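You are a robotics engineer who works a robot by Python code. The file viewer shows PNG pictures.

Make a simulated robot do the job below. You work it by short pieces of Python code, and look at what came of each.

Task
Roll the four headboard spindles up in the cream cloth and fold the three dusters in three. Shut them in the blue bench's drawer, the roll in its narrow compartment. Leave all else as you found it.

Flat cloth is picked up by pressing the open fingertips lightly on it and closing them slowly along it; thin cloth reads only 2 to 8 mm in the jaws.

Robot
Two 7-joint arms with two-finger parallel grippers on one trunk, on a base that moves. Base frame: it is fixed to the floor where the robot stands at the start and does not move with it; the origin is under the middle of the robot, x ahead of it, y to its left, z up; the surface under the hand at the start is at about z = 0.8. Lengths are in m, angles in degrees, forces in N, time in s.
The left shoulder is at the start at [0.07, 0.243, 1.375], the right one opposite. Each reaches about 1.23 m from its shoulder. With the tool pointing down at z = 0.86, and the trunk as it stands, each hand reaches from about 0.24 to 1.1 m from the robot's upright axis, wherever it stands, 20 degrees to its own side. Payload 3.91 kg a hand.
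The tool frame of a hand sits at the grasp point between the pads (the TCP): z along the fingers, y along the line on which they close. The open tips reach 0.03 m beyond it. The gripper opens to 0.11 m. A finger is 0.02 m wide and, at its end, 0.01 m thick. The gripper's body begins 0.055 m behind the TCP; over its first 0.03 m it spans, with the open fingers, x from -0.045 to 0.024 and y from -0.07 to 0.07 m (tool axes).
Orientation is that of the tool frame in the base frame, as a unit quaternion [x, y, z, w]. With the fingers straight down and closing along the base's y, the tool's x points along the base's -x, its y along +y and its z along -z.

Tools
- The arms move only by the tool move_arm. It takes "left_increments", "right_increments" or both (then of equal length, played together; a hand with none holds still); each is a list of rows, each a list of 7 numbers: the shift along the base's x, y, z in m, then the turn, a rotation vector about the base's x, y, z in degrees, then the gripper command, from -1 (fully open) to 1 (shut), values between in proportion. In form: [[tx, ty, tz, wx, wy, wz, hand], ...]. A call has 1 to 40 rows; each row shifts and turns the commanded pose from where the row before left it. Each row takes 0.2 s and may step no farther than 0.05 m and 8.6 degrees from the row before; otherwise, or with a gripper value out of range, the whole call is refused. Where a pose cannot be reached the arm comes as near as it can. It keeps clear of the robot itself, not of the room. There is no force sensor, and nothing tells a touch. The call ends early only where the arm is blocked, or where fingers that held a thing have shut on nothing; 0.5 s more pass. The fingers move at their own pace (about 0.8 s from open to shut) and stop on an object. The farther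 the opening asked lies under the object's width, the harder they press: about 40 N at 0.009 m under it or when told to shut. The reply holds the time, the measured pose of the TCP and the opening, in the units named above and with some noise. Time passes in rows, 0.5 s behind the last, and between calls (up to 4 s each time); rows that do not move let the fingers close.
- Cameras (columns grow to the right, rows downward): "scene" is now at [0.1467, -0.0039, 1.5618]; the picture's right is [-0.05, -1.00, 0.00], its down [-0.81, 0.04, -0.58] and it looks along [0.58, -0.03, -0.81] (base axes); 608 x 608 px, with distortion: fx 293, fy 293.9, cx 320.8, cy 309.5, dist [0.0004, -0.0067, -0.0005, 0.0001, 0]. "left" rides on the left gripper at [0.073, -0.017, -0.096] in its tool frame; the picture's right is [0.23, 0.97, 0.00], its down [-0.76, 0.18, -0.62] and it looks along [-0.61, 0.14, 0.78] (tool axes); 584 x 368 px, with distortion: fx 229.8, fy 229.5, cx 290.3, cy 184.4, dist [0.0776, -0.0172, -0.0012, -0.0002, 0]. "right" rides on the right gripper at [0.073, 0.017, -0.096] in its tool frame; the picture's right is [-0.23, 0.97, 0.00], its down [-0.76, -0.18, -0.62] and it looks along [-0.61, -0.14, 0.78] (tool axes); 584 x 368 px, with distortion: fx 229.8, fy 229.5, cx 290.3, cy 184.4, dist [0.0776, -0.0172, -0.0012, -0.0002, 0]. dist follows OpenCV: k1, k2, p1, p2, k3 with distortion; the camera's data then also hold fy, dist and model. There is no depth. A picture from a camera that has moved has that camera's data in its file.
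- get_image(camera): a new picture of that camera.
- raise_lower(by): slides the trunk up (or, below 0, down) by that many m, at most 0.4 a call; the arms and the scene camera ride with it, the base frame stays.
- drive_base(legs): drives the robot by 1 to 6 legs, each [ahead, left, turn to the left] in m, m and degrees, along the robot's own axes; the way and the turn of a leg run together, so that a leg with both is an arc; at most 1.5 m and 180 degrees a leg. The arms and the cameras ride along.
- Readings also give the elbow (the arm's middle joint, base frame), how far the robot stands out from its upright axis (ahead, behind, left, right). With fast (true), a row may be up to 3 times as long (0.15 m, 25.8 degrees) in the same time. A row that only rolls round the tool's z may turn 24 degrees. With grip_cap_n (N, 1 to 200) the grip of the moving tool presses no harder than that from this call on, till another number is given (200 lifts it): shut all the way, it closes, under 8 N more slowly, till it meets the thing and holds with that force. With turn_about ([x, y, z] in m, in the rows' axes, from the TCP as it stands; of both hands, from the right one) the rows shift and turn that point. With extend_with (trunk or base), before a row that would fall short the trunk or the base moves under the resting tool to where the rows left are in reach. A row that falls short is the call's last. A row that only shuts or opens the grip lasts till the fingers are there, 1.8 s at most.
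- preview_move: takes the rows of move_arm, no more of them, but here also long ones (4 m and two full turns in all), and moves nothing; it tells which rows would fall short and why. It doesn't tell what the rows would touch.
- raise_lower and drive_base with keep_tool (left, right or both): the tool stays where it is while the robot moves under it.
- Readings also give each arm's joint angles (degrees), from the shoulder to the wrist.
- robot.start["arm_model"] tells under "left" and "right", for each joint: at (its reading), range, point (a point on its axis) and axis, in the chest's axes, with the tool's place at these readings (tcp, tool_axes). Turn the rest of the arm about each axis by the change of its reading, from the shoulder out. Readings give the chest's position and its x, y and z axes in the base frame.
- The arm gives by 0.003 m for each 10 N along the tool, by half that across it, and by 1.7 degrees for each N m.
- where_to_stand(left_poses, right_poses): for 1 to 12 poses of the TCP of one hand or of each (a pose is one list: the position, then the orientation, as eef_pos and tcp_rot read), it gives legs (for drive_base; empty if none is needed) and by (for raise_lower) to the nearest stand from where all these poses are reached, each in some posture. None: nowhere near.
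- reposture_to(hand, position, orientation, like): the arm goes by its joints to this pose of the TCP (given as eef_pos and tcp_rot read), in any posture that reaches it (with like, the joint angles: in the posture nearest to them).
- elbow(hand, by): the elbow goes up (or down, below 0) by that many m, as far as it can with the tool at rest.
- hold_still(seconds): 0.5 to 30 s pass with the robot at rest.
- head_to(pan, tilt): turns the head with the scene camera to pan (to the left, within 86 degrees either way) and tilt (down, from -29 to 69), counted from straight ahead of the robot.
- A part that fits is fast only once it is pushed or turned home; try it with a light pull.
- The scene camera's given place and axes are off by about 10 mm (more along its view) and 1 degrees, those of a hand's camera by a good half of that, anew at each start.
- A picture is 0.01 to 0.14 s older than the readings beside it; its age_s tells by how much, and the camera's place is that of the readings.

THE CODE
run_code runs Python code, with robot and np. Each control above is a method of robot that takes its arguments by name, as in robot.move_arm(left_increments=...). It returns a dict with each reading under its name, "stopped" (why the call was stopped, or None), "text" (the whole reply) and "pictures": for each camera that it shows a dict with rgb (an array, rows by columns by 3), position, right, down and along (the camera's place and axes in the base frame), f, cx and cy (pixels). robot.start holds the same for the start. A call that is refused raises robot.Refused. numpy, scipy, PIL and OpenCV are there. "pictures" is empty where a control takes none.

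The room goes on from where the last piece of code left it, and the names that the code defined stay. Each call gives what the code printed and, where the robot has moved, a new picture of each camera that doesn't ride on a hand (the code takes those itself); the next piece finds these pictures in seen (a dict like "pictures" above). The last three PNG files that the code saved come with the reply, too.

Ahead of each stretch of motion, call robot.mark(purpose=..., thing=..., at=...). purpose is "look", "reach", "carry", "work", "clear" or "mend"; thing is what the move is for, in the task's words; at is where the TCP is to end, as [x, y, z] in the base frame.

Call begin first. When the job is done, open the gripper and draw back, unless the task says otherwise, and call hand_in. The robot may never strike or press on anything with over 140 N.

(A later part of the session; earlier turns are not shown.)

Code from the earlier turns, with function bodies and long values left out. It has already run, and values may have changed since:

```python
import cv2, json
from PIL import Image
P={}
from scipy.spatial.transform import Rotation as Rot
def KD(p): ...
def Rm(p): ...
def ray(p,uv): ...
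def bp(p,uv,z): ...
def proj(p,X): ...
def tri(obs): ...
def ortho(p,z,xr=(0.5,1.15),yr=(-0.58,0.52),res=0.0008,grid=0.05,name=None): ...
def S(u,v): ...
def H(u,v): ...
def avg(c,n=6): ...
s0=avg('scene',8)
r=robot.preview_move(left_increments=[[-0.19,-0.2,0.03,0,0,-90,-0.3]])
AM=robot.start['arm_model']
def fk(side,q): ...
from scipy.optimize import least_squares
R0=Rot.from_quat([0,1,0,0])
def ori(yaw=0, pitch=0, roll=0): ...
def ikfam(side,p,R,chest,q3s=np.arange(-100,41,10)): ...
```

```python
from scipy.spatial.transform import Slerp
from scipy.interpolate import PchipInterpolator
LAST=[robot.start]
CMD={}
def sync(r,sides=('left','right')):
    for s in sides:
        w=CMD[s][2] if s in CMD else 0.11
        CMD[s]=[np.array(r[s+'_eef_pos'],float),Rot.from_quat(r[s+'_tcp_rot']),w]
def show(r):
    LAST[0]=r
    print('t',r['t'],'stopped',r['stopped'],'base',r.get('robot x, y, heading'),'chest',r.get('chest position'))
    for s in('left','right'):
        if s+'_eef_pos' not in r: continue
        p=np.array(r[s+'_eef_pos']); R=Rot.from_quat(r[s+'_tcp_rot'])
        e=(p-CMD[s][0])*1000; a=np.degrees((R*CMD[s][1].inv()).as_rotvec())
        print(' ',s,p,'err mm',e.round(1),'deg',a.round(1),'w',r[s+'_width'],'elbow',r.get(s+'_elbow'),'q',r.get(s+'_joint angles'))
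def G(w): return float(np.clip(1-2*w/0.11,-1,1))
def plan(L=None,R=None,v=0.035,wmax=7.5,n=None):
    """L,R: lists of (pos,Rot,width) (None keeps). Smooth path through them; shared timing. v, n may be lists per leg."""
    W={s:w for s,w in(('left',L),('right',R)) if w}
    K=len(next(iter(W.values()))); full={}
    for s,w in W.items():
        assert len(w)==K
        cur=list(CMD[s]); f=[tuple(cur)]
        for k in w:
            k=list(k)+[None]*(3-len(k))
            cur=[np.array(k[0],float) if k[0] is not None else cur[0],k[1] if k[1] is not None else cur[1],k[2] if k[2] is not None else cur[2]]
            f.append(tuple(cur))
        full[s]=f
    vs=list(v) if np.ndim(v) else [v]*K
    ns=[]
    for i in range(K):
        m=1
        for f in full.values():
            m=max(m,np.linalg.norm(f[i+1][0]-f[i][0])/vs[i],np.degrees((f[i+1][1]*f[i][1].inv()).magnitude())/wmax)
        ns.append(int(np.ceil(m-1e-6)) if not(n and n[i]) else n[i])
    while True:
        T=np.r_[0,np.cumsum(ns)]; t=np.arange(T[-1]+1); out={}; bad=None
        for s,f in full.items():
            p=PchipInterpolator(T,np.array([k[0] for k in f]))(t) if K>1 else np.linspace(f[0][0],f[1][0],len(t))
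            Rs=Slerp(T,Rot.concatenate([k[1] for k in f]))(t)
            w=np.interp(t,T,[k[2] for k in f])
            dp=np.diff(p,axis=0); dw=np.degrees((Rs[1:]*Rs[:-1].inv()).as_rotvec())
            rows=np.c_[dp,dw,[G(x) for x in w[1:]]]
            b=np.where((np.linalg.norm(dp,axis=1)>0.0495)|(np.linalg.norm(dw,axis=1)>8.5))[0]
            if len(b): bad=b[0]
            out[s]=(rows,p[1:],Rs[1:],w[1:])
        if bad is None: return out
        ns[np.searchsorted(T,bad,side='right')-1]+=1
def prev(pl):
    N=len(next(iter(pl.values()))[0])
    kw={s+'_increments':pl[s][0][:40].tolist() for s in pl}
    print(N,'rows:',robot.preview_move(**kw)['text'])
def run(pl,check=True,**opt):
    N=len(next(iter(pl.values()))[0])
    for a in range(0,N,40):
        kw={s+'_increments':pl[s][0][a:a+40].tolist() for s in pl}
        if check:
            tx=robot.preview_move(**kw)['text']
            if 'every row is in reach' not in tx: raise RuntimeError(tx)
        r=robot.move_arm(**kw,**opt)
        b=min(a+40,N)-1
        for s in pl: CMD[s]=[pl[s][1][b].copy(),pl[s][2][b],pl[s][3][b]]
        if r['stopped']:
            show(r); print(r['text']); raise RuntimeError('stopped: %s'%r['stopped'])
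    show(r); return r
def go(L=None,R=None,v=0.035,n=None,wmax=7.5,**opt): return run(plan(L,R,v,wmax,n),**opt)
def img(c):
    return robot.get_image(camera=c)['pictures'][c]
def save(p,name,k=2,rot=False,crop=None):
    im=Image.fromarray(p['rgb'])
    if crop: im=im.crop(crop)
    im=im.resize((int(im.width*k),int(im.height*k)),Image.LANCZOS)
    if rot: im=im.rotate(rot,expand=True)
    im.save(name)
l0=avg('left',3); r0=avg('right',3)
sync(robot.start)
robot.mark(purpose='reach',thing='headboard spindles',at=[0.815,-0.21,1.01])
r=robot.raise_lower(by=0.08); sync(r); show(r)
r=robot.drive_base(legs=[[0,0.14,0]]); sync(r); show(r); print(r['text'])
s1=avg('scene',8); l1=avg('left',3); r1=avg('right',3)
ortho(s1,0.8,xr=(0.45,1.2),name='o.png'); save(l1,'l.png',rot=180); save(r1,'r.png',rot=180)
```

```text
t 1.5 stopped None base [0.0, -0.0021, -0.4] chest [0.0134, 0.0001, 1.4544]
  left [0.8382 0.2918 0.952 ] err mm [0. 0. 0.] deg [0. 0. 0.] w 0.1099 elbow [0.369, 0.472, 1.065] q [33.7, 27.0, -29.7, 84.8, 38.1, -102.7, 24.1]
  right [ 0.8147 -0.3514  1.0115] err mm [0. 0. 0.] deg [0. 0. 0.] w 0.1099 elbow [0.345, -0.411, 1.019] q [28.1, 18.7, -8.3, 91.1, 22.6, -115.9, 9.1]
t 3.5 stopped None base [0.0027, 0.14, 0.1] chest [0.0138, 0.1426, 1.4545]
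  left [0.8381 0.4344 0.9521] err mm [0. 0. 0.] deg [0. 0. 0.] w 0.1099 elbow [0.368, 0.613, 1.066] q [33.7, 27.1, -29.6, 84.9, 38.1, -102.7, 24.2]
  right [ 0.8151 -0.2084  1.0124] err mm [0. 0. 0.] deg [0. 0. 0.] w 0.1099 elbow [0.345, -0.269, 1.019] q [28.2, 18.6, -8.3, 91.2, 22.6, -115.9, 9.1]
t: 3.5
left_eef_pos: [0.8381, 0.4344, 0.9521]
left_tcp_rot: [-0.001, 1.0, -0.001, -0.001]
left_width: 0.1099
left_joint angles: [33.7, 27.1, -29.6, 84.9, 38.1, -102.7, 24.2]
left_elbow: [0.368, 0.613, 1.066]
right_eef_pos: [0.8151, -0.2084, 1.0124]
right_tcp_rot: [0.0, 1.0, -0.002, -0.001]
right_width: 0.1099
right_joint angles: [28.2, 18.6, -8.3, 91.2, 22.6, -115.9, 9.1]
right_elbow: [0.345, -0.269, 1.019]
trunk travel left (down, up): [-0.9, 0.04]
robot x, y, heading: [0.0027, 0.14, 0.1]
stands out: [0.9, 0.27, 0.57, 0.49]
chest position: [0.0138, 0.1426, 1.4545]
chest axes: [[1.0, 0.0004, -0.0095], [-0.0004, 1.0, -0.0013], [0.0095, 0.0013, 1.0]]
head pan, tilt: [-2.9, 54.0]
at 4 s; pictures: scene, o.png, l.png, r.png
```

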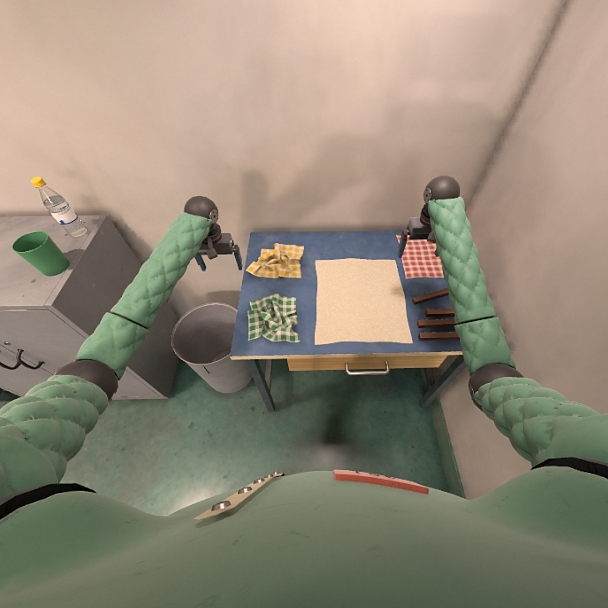

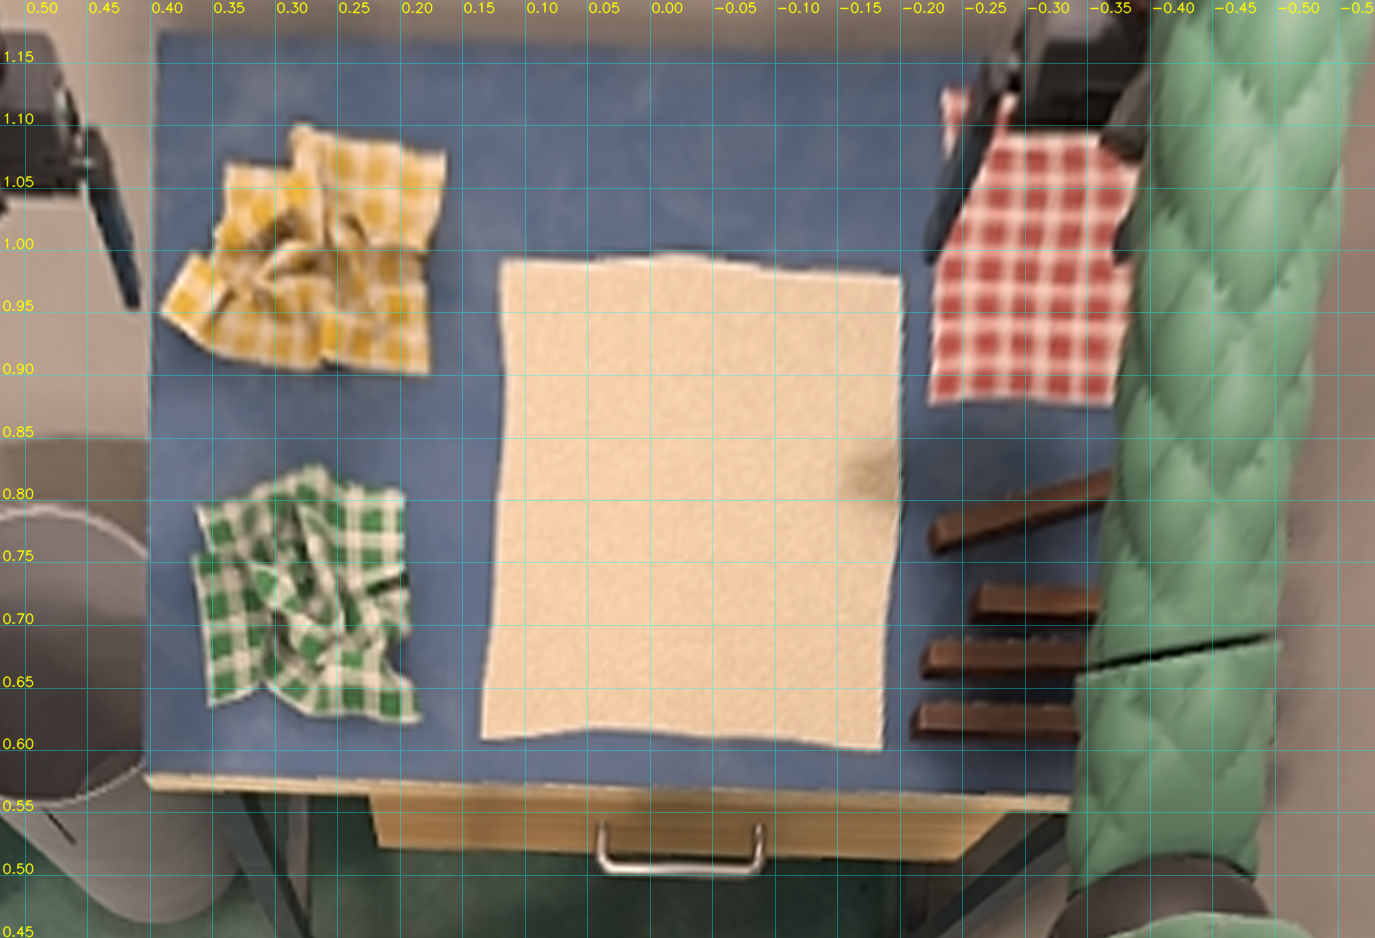

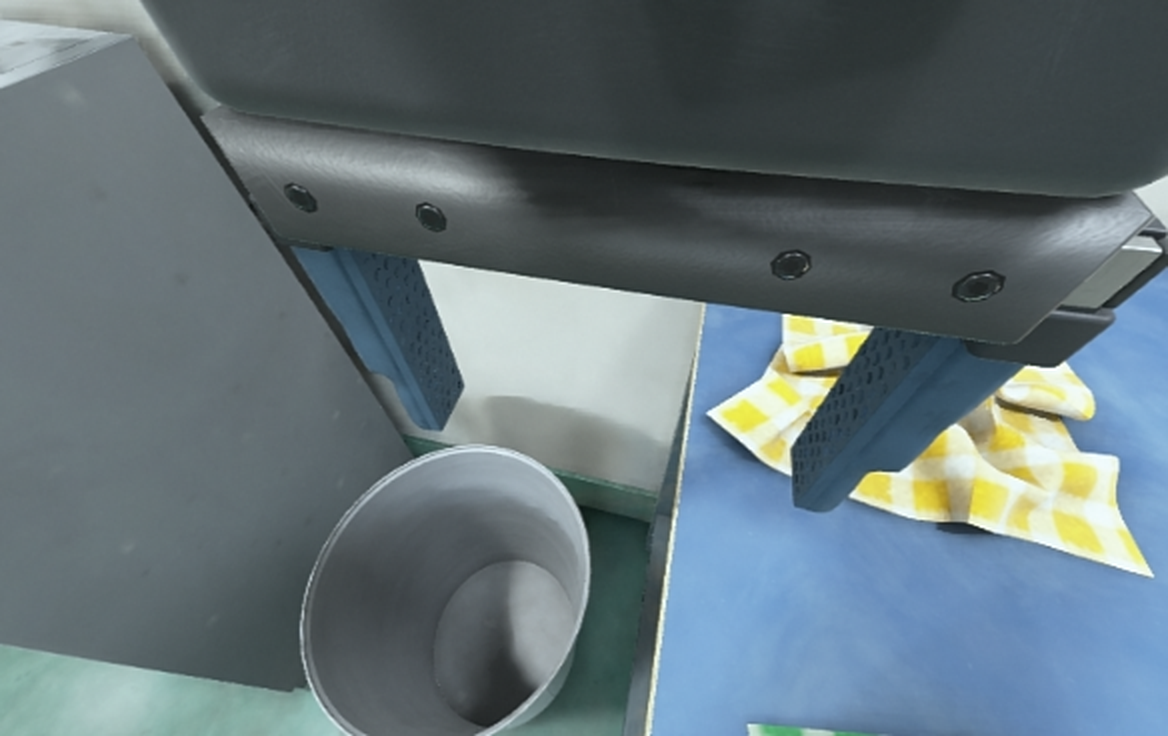

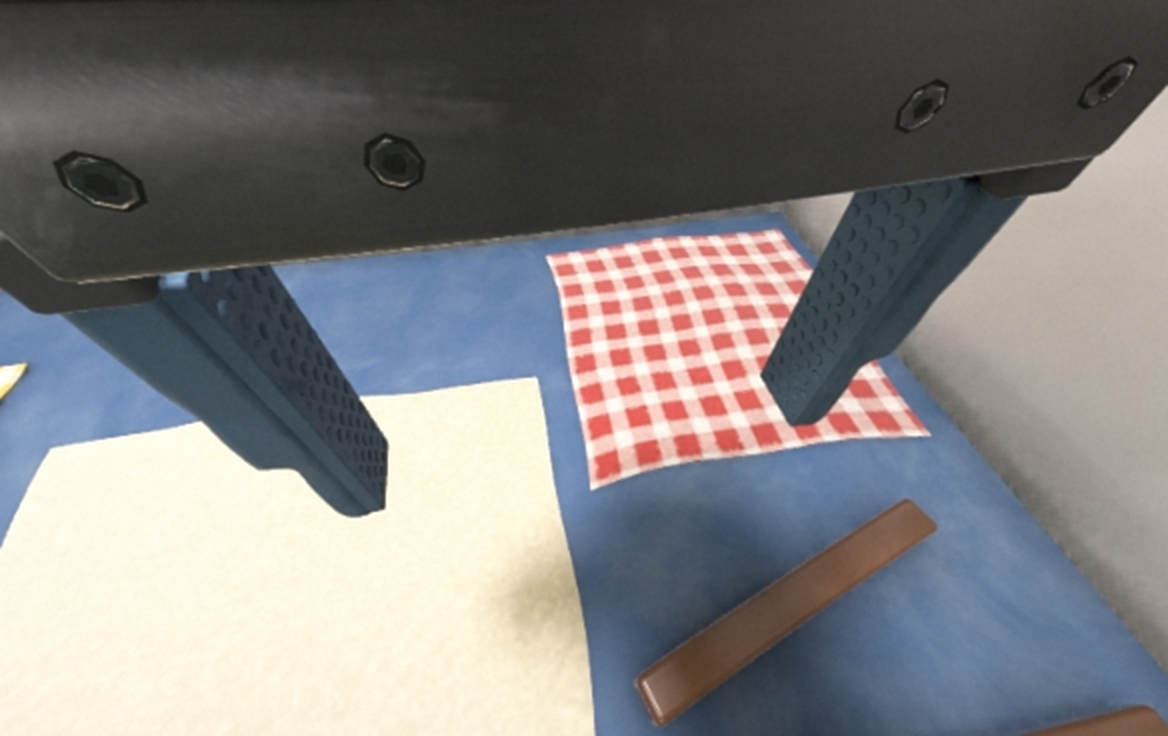

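```python
robot.mark(purpose='reach',thing="drawer's handle and first spindle",at=[0.47,-0.03,0.78])
pl=plan(L=[([0.60,0.17,0.90],ori(-55,30),0.08),([0.47,-0.03,0.78],ori(-90,50),0.06)],
        R=[([0.80,-0.29,0.96],ori(65),0.08),([0.793,-0.325,0.90],ori(102),0.06)],v=0.04)
prev(pl); run(pl)
s2=avg('scene',6); l2=avg('left',3); r2=avg('right',3)
save(l2,'l.png'); save(r2,'r.png')
```

```text
16 rows: every row is in reach
t 8.3 stopped stopped in row 16 (right hand): the arm was blocked; the commanded pose is now the measured one base [0.0027, 0.1402, 0.2] chest [0.0106, 0.1368, 1.4547]
  left [ 0.4705 -0.0303  0.7811] err mm [ 0.5 -0.3  1.1] deg [-0.1 -0.2 -0.2] w 0.0599 elbow [0.285, 0.469, 0.9651] q [23.7, 13.0, -89.4, 99.5, -26.8, -86.3, 1.0]
  right [ 0.794  -0.3158  0.8971] err mm [ 1.   9.2 -2.9] deg [0.3 0.5 0.1] w 0.0599 elbow [0.298, -0.415, 1.077] q [26.6, 37.1, -24.5, 82.6, 43.0, -95.3, -87.5]
t: 8.3
left_eef_pos: [0.4705, -0.0303, 0.7811]
left_tcp_rot: [0.641, 0.639, 0.299, 0.301]
left_width: 0.0599
left_joint angles: [23.7, 13.0, -89.4, 99.5, -26.8, -86.3, 1.0]
left_elbow: [0.285, 0.469, 0.9651]
right_eef_pos: [0.794, -0.3158, 0.8971]
right_tcp_rot: [0.778, -0.629, -0.005, 0.001]
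right_width: 0.0599
right_joint angles: [26.6, 37.1, -24.5, 82.6, 43.0, -95.3, -87.5]
right_elbow: [0.298, -0.415, 1.077]
left joints allow a turn about the tool's z of: [230.0, -170.0]
right joints allow a turn about the tool's z of: [310.0, -90.0]
trunk travel left (down, up): [-0.9, 0.04]
robot x, y, heading: [0.0027, 0.1402, 0.2]
stands out: [0.85, 0.27, 0.39, 0.65]
chest position: [0.0106, 0.1368, 1.4547]
chest axes: [[1.0, 0.0014, -0.0073], [-0.0014, 1.0, 0.0029], [0.0073, -0.0029, 1.0]]
head pan, tilt: [-2.9, 54.0]
stopped in row 16 (right hand): the arm was blocked; the commanded pose is now the measured one
Traceback (most recent call last):
  File "code7", line 5, in <module>
    prev(pl); run(pl)
              ~~~^^^^
  File "code6", line 66, in run
    show(r); print(r['text']); raise RuntimeError('stopped: %s'%r['stopped'])
                               ^^^^^^^^^^^^^^^^^^^^^^^^^^^^^^^^^^^^^^^^^^^^^^
RuntimeError: stopped: stopped in row 16 (right hand): the arm was blocked; the commanded pose is now the measured one
at 8 s; pictures: scene
```

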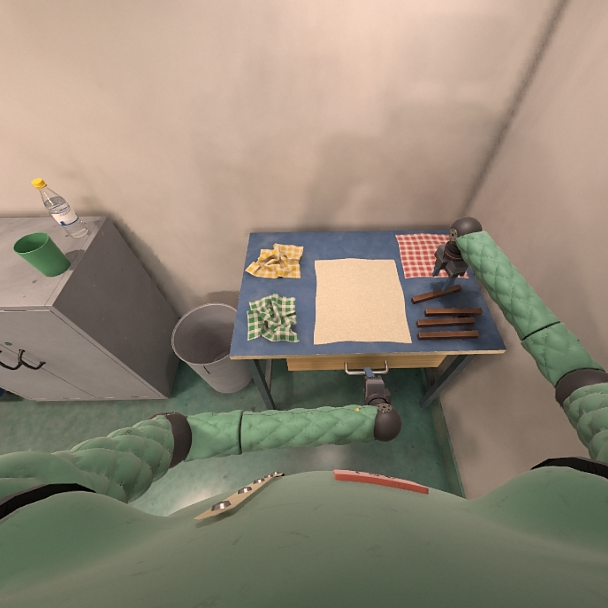

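```python
pl_first=pl
sync(LAST[0],('right',))
s2=avg('scene',6); l2=avg('left',3); r2=avg('right',3)
save(l2,'l.png'); save(r2,'r.png')
def jac(side,q):
    p,R,_=fk(side,q); J=np.zeros((6,7))
    for i in range(7):
        d=np.zeros(7); d[i]=1e-3
        p2,R2,_=fk(side,q+d); J[:3,i]=(p2-p)/np.radians(1e-3); J[3:,i]=Rot.from_matrix(R2@R.T).as_rotvec()/np.radians(1e-3)
    return p,R,J
def simq(side,q,ps,Rs,chest,Wd=None,k=0.0,mode=0,qref=None):
    q=np.array(q,float); rg=np.array(AM[side]['range']); mid=rg.mean(1); half=(rg[:,1]-rg[:,0])/2
    Wd=np.ones(7) if Wd is None else Wd; out=[]
    for p_,R_ in zip(ps,Rs):
        for it in range(4):
            p,R,J=jac(side,q)
            e=np.r_[p_-chest-p,Rot.from_matrix(R_.as_matrix()@R.T).as_rotvec()]
            Jp=(Wd[:,None]*J.T)@np.linalg.inv((J*Wd)@J.T+1e-6*np.eye(6))
            u=(q-mid)/half
            g={0:-u,1:-u**3,2:-u**7,3:-np.radians(q-(qref if qref is not None else mid))}[mode]*k
            q=q+np.degrees(Jp@e*(0.5 if it<2 else 1)+(np.eye(7)-Jp@J)@g)
        out.append(q.copy())
    return np.array(out)
ch=np.array([0.0138,0.1426,1.4545])
for s in('left','right'):
    print(s,'true',LAST[0][s+'_joint angles'])
    for mode,k in[(0,0),(0,0.02),(0,0.1),(1,0.03),(1,0.1),(2,0.1),(2,0.3)]:
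        print(mode,k,simq(s,AM[s]['at'],pl[s][1],pl[s][2],ch,k=k,mode=mode)[-1].round(1))
```

```text
left true [23.7, 13.0, -89.4, 99.5, -26.8, -86.3, 1.0]
0 0 [ 23.2  12.4 -89.   98.3 -26.1 -85.9   1. ]
0 0.02 [ 21.7  12.4 -87.3  98.3 -27.3 -85.1  -0.5]
0 0.1 [ 14.2  11.5 -78.8  98.3 -32.7 -81.2  -7.4]
1 0.03 [ 23.4  12.4 -89.3  98.3 -25.9 -86.    1.2]
1 0.1 [ 21.8  12.4 -87.4  98.3 -27.2 -85.2  -0.4]
2 0.1 [ 26.3  12.4 -92.5  98.3 -23.7 -87.2   3.9]
2 0.3 [ 29.6  12.1 -96.3  98.3 -21.1 -88.6   7.1]
right true [26.6, 37.1, -24.5, 82.6, 43.0, -95.3, -87.5]
0 0 [ 27.4  38.7 -27.   80.9  44.9 -93.1 -87.5]
0 0.02 [ 31.6  43.7 -37.2  80.9  52.  -88.3 -83.2]
0 0.1 [ 38.7  48.8 -51.2  80.9  60.  -82.  -79. ]
1 0.03 [ 32.5  44.6 -39.3  80.9  53.3 -87.4 -82.5]
1 0.1 [ 43.   50.8 -58.8  80.9  63.8 -78.8 -77.2]
2 0.1 [ 37.1  47.9 -48.3  80.9  58.5 -83.3 -79.7]
2 0.3 [ 49.5  52.7 -69.4  80.9  68.6 -74.4 -75.2]
at 8 s; pictures: l.png, r.png
```

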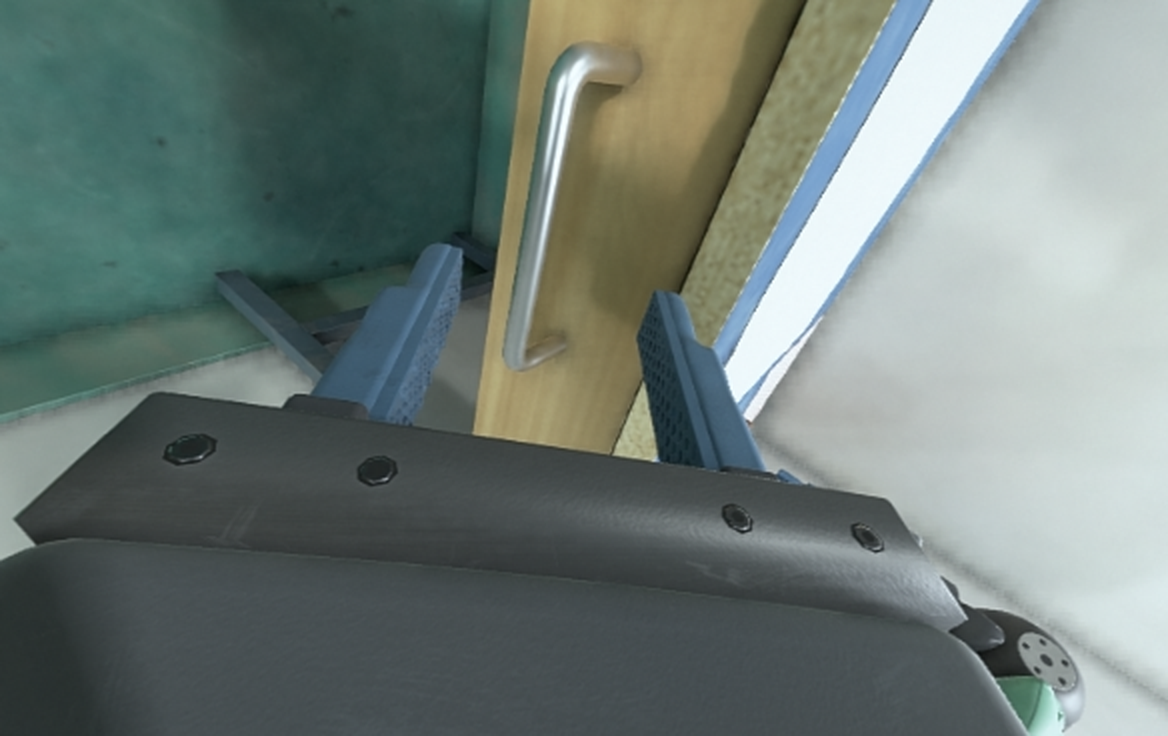

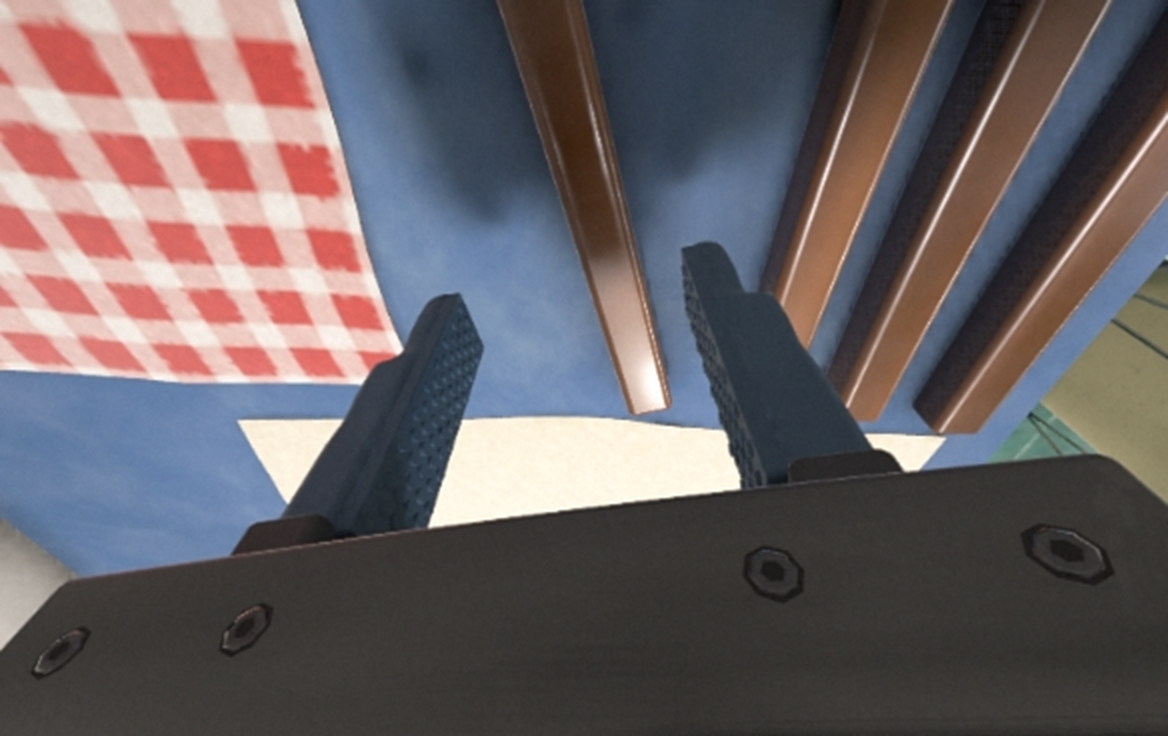

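```python
def toolpts(w):
    return np.array([[x,s*w/2,0.03] for s in(-1,1) for x in(0.01,-0.01)])
def tpose(r,s): return np.array(r[s+'_eef_pos']),Rot.from_quat(r[s+'_tcp_rot'])
def overlay(p,X,name=None,k=4,crop=None):
    im=cv2.resize(p['rgb'],None,fx=k,fy=k,interpolation=cv2.INTER_CUBIC)
    for u,v in proj(p,X):
        cv2.drawMarker(im,(int((u+.5)*k),int((v+.5)*k)),(255,0,0),cv2.MARKER_CROSS,12,1)
    if crop: im=im[crop[1]*k:crop[3]*k,crop[0]*k:crop[2]*k]
    if name: Image.fromarray(im).save(name)
    return im
ims=[]
for s,p,r,w in[('left',l0,robot.start,0.11),('left',l2,LAST[0],0.06),('right',r0,robot.start,0.11),('right',r2,LAST[0],0.06)]:
    t,R=tpose(r,s); X=t+R.apply(toolpts(w))
    print(s,w,proj(p,X).round(1).tolist())
    im=overlay(p,X,k=5,crop=(150,100,430,200)); ims.append((255*(im/255.)**0.7).astype(np.uint8))
Image.fromarray(np.vstack(ims[:2])).save('a.png'); Image.fromarray(np.vstack(ims[2:])).save('b.png')
```

```text
left 0.11 [[199.1, 117.4], [199.8, 148.2], [379.9, 155.9], [366.1, 180.5]]
left 0.06 [[243.6, 128.0], [240.5, 156.9], [341.3, 148.7], [330.4, 174.3]]
right 0.11 [[201.7, 154.6], [215.5, 179.2], [381.9, 115.9], [381.2, 146.7]]
right 0.06 [[240.6, 147.7], [251.3, 173.2], [337.5, 127.0], [340.6, 155.7]]
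at 8 s; pictures: a.png, b.png
```

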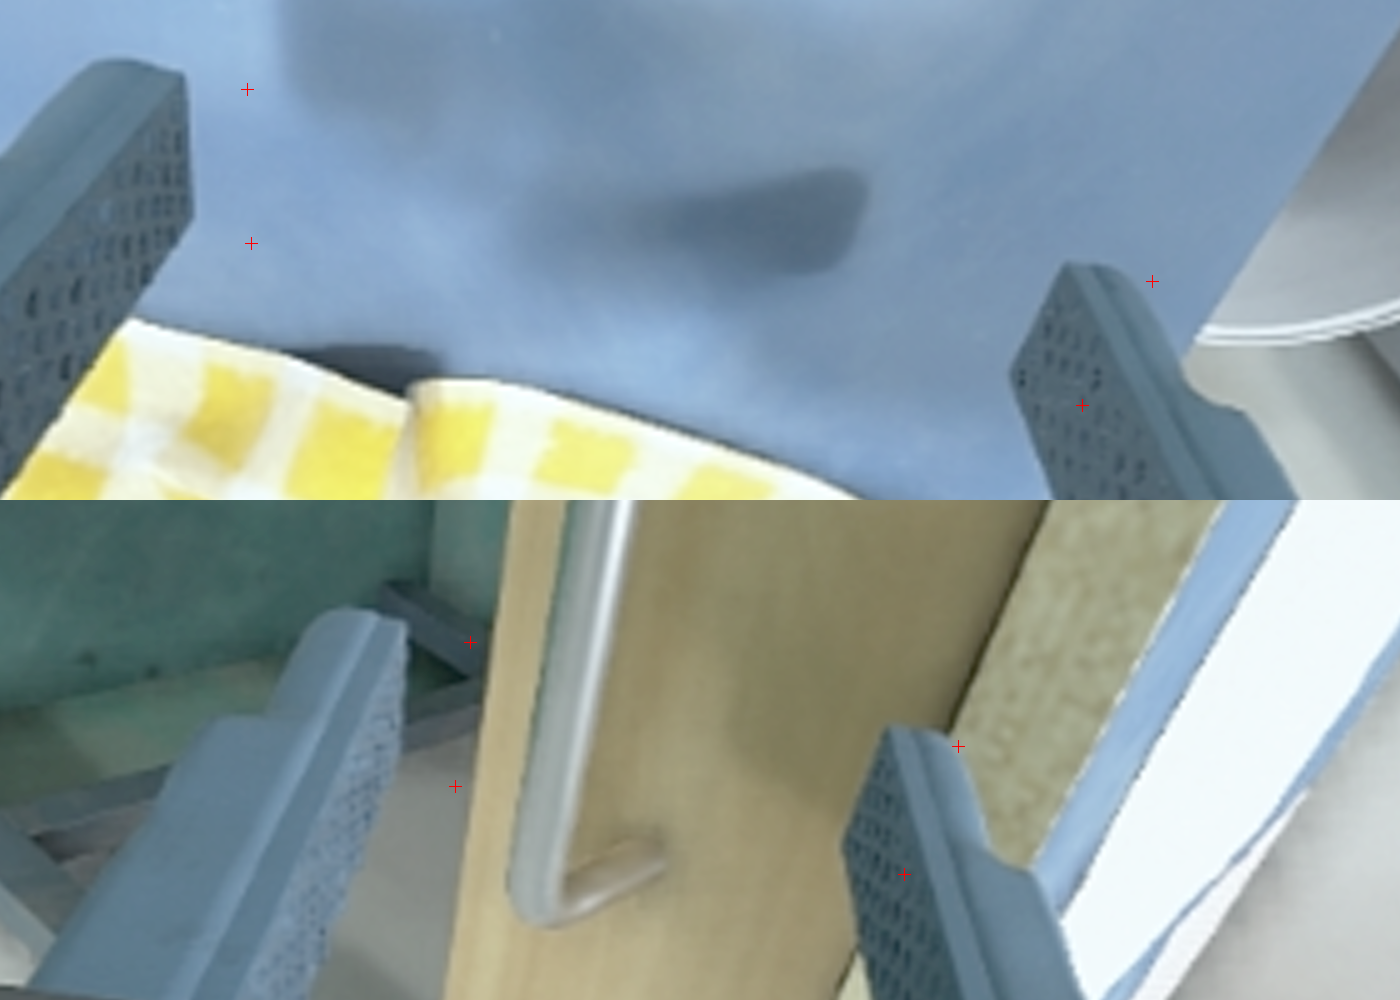

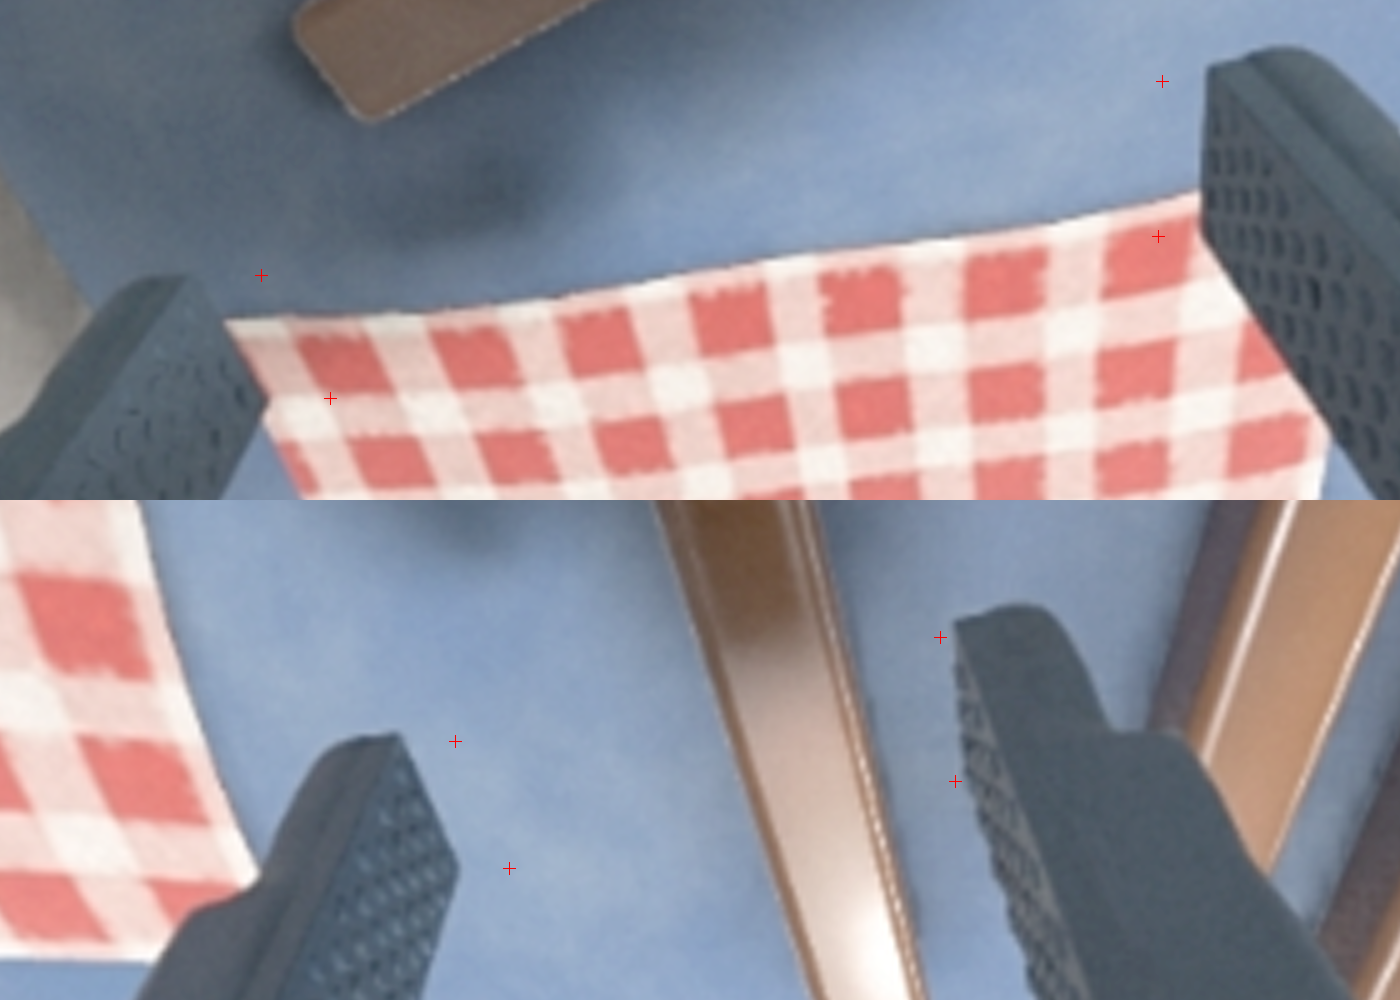

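```python
def fix(p,x):
    q=dict(p); Rc=Rm(p); U,_,Vt=np.linalg.svd(Rc); Rc=U@Vt
    q['position']=p['position']+Rc.T@x[:3]
    Rn=Rot.from_rotvec(x[3:6]).as_matrix().T@Rc
    q['right'],q['down'],q['along']=Rn
    return q
def Z(u,v): return (150+(u+.5)/5-.5,100+(v+.5)/5-.5)
def Hr(u,v): return H(1167-u,735-v)
def O(p,u,v,top): return tuple(proj(p,[[top-v*0.0008,0.52-u*0.0008,0.8]])[0])
fing=[('left',l0,robot.start,0.11,[(184,72),(194,216),(1066,264),(1009,378)]),('left',l2,LAST[0],0.06,[(406,122),(402,255),(889,227),(843,342)]),
('right',r0,robot.start,0.11,[(191,275),(268,402),(1207,68),(1201,235)]),('right',r2,LAST[0],0.06,[(400,233),(459,365),(953,121),(962,272)])]
FO=[]
for s,p,r,w,uv in fing:
    t,R=tpose(r,s); FO.append((s,p,t,R,w,np.array([Z(*a) for a in uv])))
OB=[]
for k,uv in dict(A=(904,212),B=(884,688),C=(502,196),C2=(482,675),D=(931,341),E=(1237,352),F=(945,25),Y1=(431,310),Y3=(447,90),G1=(197,442),G2=(405,428),G3=(208,641),G4=(424,658)).items(): OB.append(('scene',P['scene'],k,O(P['scene'],*uv,1.15)))
for k,uv in dict(A=(901,278),B=(882,749),C=(500,260),C2=(481,739),D=(929,404),F=(942,89),Y1=(430,374),Y2=(161,312),Y3=(446,151),G1=(195,507),G2=(404,493),G3=(208,706),G4=(421,721)).items(): OB.append(('scene',s1,k,O(s1,*uv,1.2)))
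OB.append(('right',r0,'E',Z(226,320)))
for k,uv in dict(A=(538,377),C=(50,449),D=(591,489),E=(930,435),F=(547,255),Y3=(27,364)).items(): OB.append(('right',r1,k,Hr(*uv)))
for k,uv in dict(A=(239,420),B=(944,437)).items(): OB.append(('right',r2,k,H(*uv)))
for k,uv in dict(G1=(790,147),G2=(260,46),Y2=(699,458)).items(): OB.append(('left',l0,k,H(*uv)))
for k,uv in dict(Y1=(1153,575),Y2=(707,413),G1=(749,724)).items(): OB.append(('left',l1,k,Hr(*uv)))
names=sorted({o[2] for o in OB}); ci={'scene':0,'left':6,'right':12}
X0=np.array([bp(*[(o[1],[o[3]]) for o in OB if o[2]==n][0],0.8)[0,:2] for n in names])
def res(x):
    out=[]
    for c,p,k,uv in OB:
        i=names.index(k); X=np.r_[x[20+2*i:22+2*i],x[18]]
        out+=list((proj(fix(p,x[ci[c]:ci[c]+6]),X)[0]-uv)/(0.5 if c=='scene' else 1.0))
    for s,p,t,R,w,uv in FO:
        T=toolpts(w); T[:,0]*=x[19]
        out+=list(((proj(fix(p,x[ci[s]:ci[s]+6]),t+R.apply(T))-uv)/1.5).ravel())
    out+=list(x[0:3]/0.008)+list(x[3:6]/np.radians(0.8))
    for o in(6,12): out+=list(x[o:o+3]/0.005)+list(x[o+3:o+6]/np.radians(0.5))
    return np.array(out)
sol=least_squares(res,np.r_[np.zeros(18),0.8,1,X0.ravel()],x_scale='jac')
x=sol.x; print('cost',sol.cost,len(sol.fun),'z',x[18],'fw',x[19],'sd z',np.sqrt(np.linalg.inv(sol.jac.T@sol.jac)[18,18]))
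CAL={c:x[i:i+6].copy() for c,i in ci.items()}
for c in CAL: print(c,(CAL[c][:3]*1000).round(1),np.degrees(CAL[c][3:]).round(2))
for i,n in enumerate(names): print(n,x[20+2*i:22+2*i].round(4))
print(sol.fun.round(1))
def cal(p,c): return fix(p,CAL[c])
def cam(c,n=3): return cal(avg(c,n),c)
S0,S1,L2,R2,R1=cal(s0,'scene'),cal(s1,'scene'),cal(l2,'left'),cal(r2,'right'),cal(r1,'right')
print('barL',tri([(S0,S(733,920)),(L2,H(568,68))]),'barR',tri([(S0,S(937,916)),(L2,H(517,358))]))
print('postL',tri([(S0,S(722,864)),(L2,H(628,66))]),'postR',tri([(S0,S(940,860)),(L2,H(560,345))]))
ortho(R2,x[18]+0.022,xr=(0.55,0.95),yr=(-0.5,-0.1),res=0.0005,name='a.png');ortho(R1,x[18]+0.022,xr=(0.55,0.95),yr=(-0.5,-0.1),res=0.0005,name='b.png');ortho(cal(s2,'scene'),x[18]+0.022,xr=(0.55,0.95),yr=(-0.5,-0.1),res=0.0005,name='c.png');
```

```text
cost 27.417896926156857 132 z 0.8024125349930539 fw 0.9302787183545473 sd z 0.0009952959732762578
scene [-3.5 -2.  -5.6] [-0.27  0.34 -0.37]
left [ 8.1  4.  -3.1] [ 0.25  0.08 -0.11]
right [ 3.  -1.9 15.2] [-0.09 -0.27 -0.69]
A [ 0.9745 -0.2052]
B [ 0.5972 -0.1896]
C [0.9856 0.1169]
C2 [0.6041 0.1326]
D [ 0.8748 -0.2263]
E [ 0.8662 -0.4711]
F [ 1.1259 -0.2375]
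G1 [0.7878 0.3601]
G2 [0.8004 0.1945]
G3 [0.6294 0.3509]
G4 [0.6178 0.1797]
Y1 [0.8956 0.1742]
Y2 [0.9394 0.3887]
Y3 [1.0692 0.1624]
[ 0.5  0.7 -0.2 -0.6  0.  -0.  -0.   0.2 -0.2 -0.4 -1.   0.5  0.2 -0.1
 -0.4 -0.4 -0.8 -0.  -0.3  0.1 -0.2  0.1 -0.1  0.4 -0.6 -0.1  0.9 -0.
  0.1  0.3  0.7 -0.   0.1 -0.2 -0.1 -0.3  0.7 -0.1 -0.1 -0.5 -0.2  0.8
 -0.4  0.9  0.8 -0.4  0.1 -0.4  0.1 -0.4  0.6 -0.  -1.3  0.4  0.4 -0.8
  0.4  0.2 -0.3 -0.4  1.  -0.2  0.9 -0.2 -0.7  0.1 -0.7  1.   0.2  0.
  0.3 -0.1 -0.  -0.1 -1.6 -1.8 -0.1 -0.3  1.7  1.5 -0.2  0.2  0.1 -0.2
 -0.1 -0.3  1.1  0.1  1.   0.  -0.1  0.3 -0.8  0.4 -0.5  0.2 -0.3  0.6
  0.2 -0.5  0.  -0.4 -0.5 -0.5 -0.9 -0.9  1.1  0.3  1.   0.4 -0.3  0.6
  0.3  0.6 -0.4 -0.3 -0.7 -0.3  0.4 -0.5  1.6  0.8 -0.6  0.5  0.2 -0.2
  0.6 -0.4  3.  -0.2 -0.5 -1.4]
barL (array([0.54393083, 0.02024885, 0.70833506]), [0.0011877644933492473, 0.001187764493349281]) barR (array([ 0.53934855, -0.10996381,  0.71224563]), [0.0005741871437685887, 0.0005741871437684676])
postL (array([0.58354837, 0.02493738, 0.70747062]), [0.0005883357318811566, 0.0005883357318812144]) postR (array([ 0.57771924, -0.116354  ,  0.71214631]), [0.0003627454050395615, 0.00036274540503957505])
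at 8 s; pictures: a.png, b.png, c.png
```

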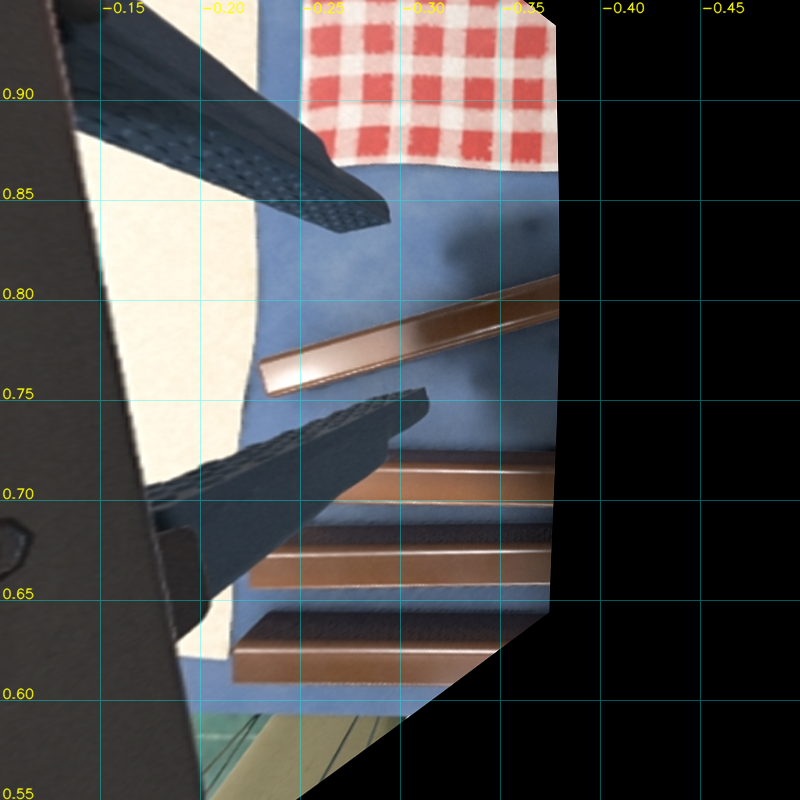

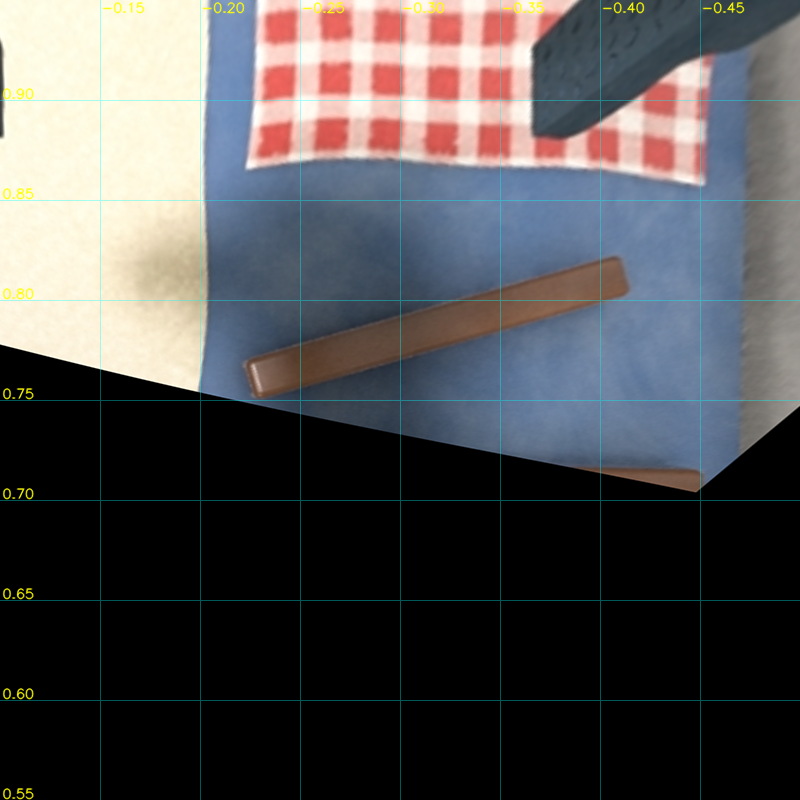

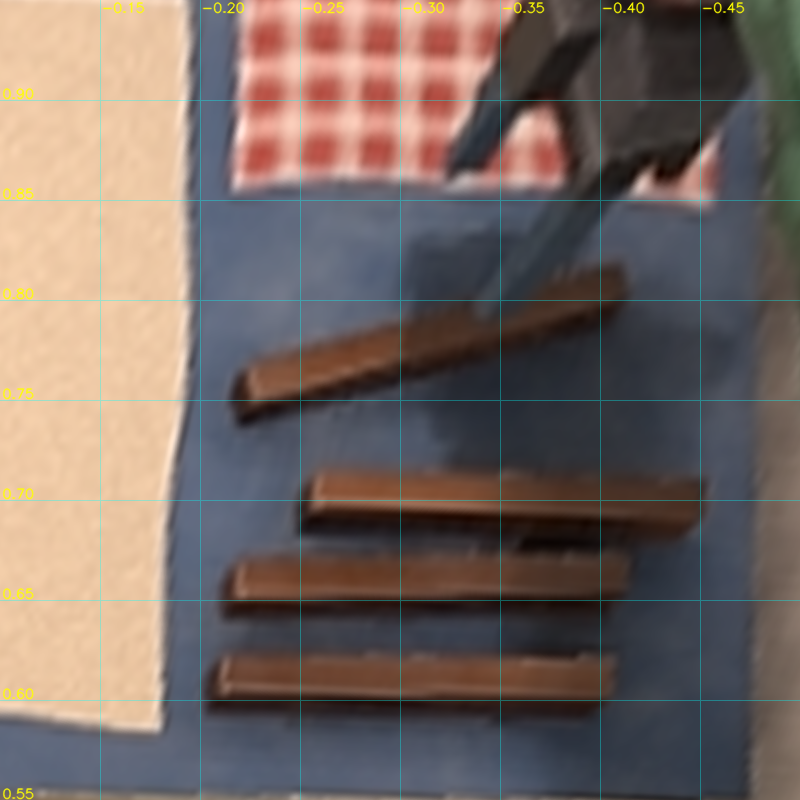

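```python
ZT=0.802
def chest():
    r=LAST[0]; return np.array(r['chest position'])
def elb(pl,q0=None,verbose=True):
    out={}
    for s in pl:
        q=simq(s,(q0 or {}).get(s,LAST[0][s+'_joint angles']),pl[s][1],pl[s][2],chest())
        e=np.array([fk(s,k)[2][3] for k in q])+chest(); rg=np.array(AM[s]['range'])
        mg=np.minimum(q-rg[:,0],rg[:,1]-q).min(0)
        if verbose: print(s,'elbow y min/max %.3f %.3f zmin %.3f'%(e[:,1].min(),e[:,1].max(),e[:,2].min()),'end q',q[-1].round(0),'margin',mg.round(0))
        out[s]=(q,e)
    return out
_run=run
def run(pl,ylim=-0.375,**opt):
    o=elb(pl)
    if 'right' in o and o['right'][1][:,1].min()<ylim: raise RuntimeError('right elbow too near the wall')
    return _run(pl,**opt)
robot.mark(purpose='mend',thing='right elbow away from the wall',at=CMD['right'][0].tolist())
r=robot.elbow(hand='right',by=-0.09); show(r)
BAR=np.array([0.542,-0.045,0.710]); Rh=ori(-91.5,50); az=Rh.apply([0,0,1])
robot.mark(purpose='reach',thing="drawer's handle",at=(BAR-0.012*az).tolist())
go(L=[(BAR-0.05*az,Rh,0.042),(BAR-0.012*az,Rh,0.042)],v=[0.025,0.015])
l3=cam('left'); overlay(l3,[BAR,BAR+[0.0017,0.06,0],BAR+[-0.0017,-0.06,0]],'l.png',k=2);
```

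```text
t 10.2 stopped None base [0.0027, 0.1404, 0.2] chest [0.0105, 0.1378, 1.4545]
  left [ 0.4702 -0.0313  0.7811] err mm [ 0.2 -1.3  1.1] deg [ 0.1 -0.2 -0.2] w 0.0599 elbow [0.286, 0.467, 0.965] q [23.7, 12.7, -89.4, 99.4, -26.8, -86.5, 0.9]
  right [ 0.7935 -0.3164  0.8969] err mm [-0.5 -0.6 -0.2] deg [ 0.1  0.1 -0. ] w 0.0599 elbow [0.305, -0.239, 0.986] q [22.5, 14.4, 6.2, 82.6, 11.6, -106.9, -110.1]
left elbow y min/max 0.431 0.455 zmin 0.967 end q [ 26.   9. -88.  86. -24. -77.   3.] margin [ 90.  32.  58.  48. 139.  31. 169.]
t 12.0 stopped None base [0.0027, 0.1404, 0.2] chest [0.0095, 0.1379, 1.4549]
  left [ 0.5311 -0.0456  0.7198] err mm [-1.7 -0.6  2.1] deg [ 0.3 -0.6  0.2] w 0.0418 elbow [0.304, 0.434, 0.97] q [25.7, 9.2, -88.6, 86.6, -25.7, -78.1, 2.7]
  right [ 0.7934 -0.3159  0.8974] err mm [-0.6 -0.1  0.3] deg [ 0.1  0.1 -0. ] w 0.0599 elbow [0.305, -0.239, 0.987] q [22.5, 14.4, 6.1, 82.5, 11.5, -106.8, -110.0]
at 12 s; pictures: scene, l.png
```

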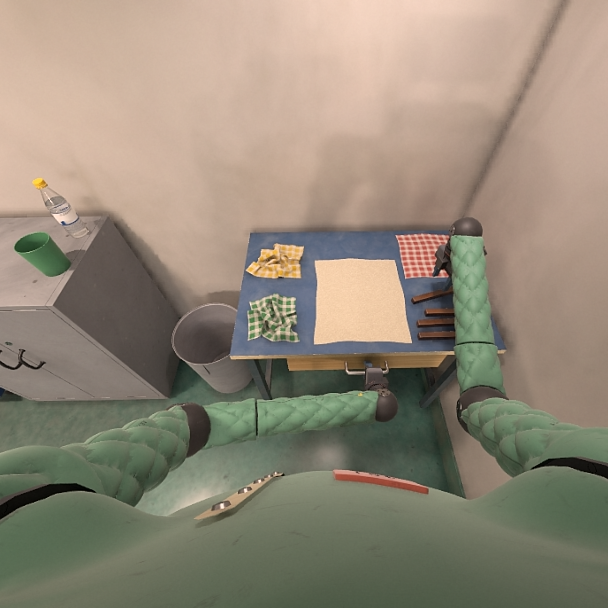

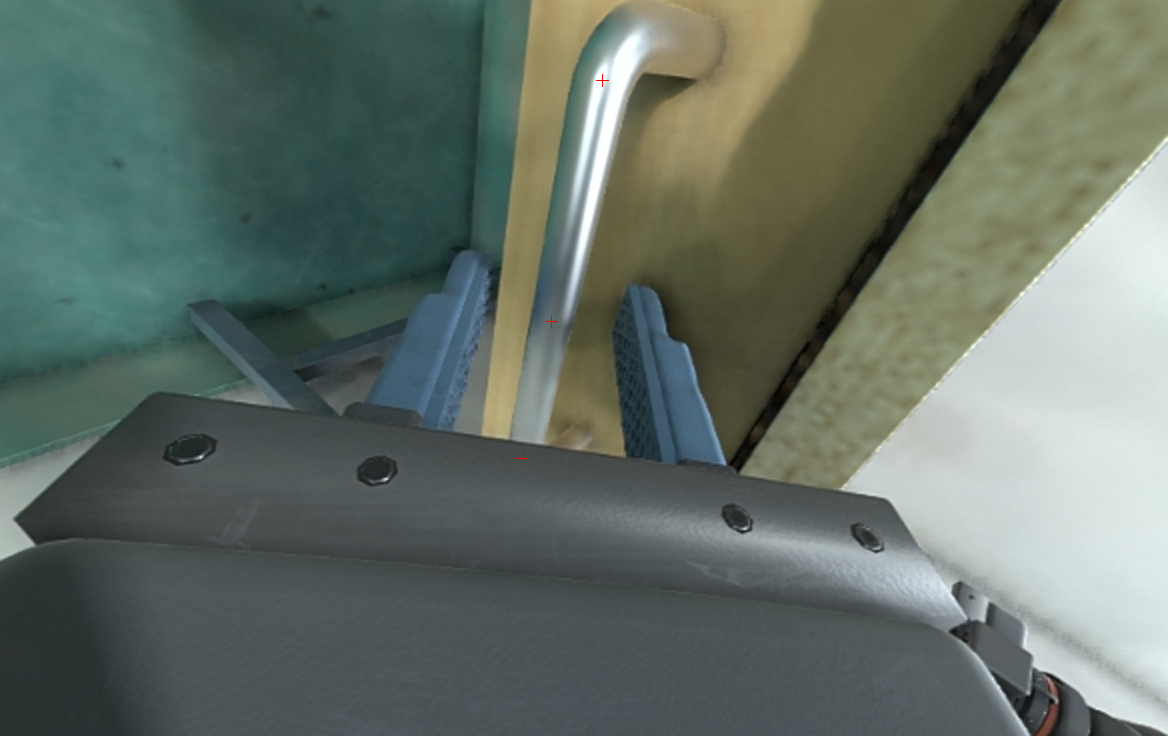

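```python
DD=np.array([-1,0.026,0]); DD/=np.linalg.norm(DD)
def hpose(d,pitch):
    R=ori(-91.5,pitch); return (BAR+DD*d-0.013*R.apply([0,0,1]),R,0.0)
robot.mark(purpose='work',thing='drawer',at=hpose(0.22,25)[0].tolist())
go(L=[(None,None,0.0)],grip_cap_n=30)
pl=plan(L=[hpose(0.02,50),hpose(0.08,46),hpose(0.15,35),hpose(0.22,25)],v=[0.01,0.02,0.025,0.02])
run(pl)
s3=cam('scene',6); save(s3,'a.png',k=4,crop=(230,300,510,490)); l4=cam('left'); save(l4,'l.png')
```

```text
left elbow y min/max 0.431 0.431 zmin 0.972 end q [ 26.   9. -88.  85. -24. -77.   3.] margin [ 92.  32.  59.  59. 140.  38. 169.]
t 13.5 stopped None base [0.0027, 0.1404, 0.2] chest [0.0108, 0.1374, 1.4548]
  left [ 0.532  -0.0455  0.7178] err mm [-0.8 -0.5  0.1] deg [-0.4 -0.3  0.6] w 0.0119 elbow [0.303, 0.434, 0.969] q [25.5, 9.2, -88.3, 86.5, -25.6, -77.9, 3.2]
  right [ 0.7938 -0.316   0.8972] err mm [-0.2 -0.2  0.1] deg [ 0.1  0.1 -0. ] w 0.0599 elbow [0.305, -0.239, 0.987] q [22.5, 14.4, 6.1, 82.6, 11.5, -106.9, -110.0]
left elbow y min/max 0.432 0.459 zmin 0.939 end q [ 15.  12. -88. 101.  -9. -88.  -3.] margin [ 81.  32.  57.  43. 139.  27. 169.]
t 16.5 stopped None base [0.0028, 0.1404, 0.2] chest [0.0102, 0.1366, 1.4549]
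  left [ 0.3162 -0.0409  0.7219] err mm [-0.4 -1.6  0.1] deg [-0.2 -0.7  0.7] w 0.0119 elbow [0.202, 0.46, 0.936] q [14.2, 12.0, -88.3, 101.1, -11.4, -88.8, -2.2]
  right [ 0.7936 -0.316   0.8974] err mm [-0.4 -0.2  0.3] deg [ 0.1  0.1 -0. ] w 0.0599 elbow [0.305, -0.239, 0.987] q [22.5, 14.4, 6.1, 82.6, 11.5, -106.9, -110.0]
at 17 s; pictures: scene, a.png, l.png
```

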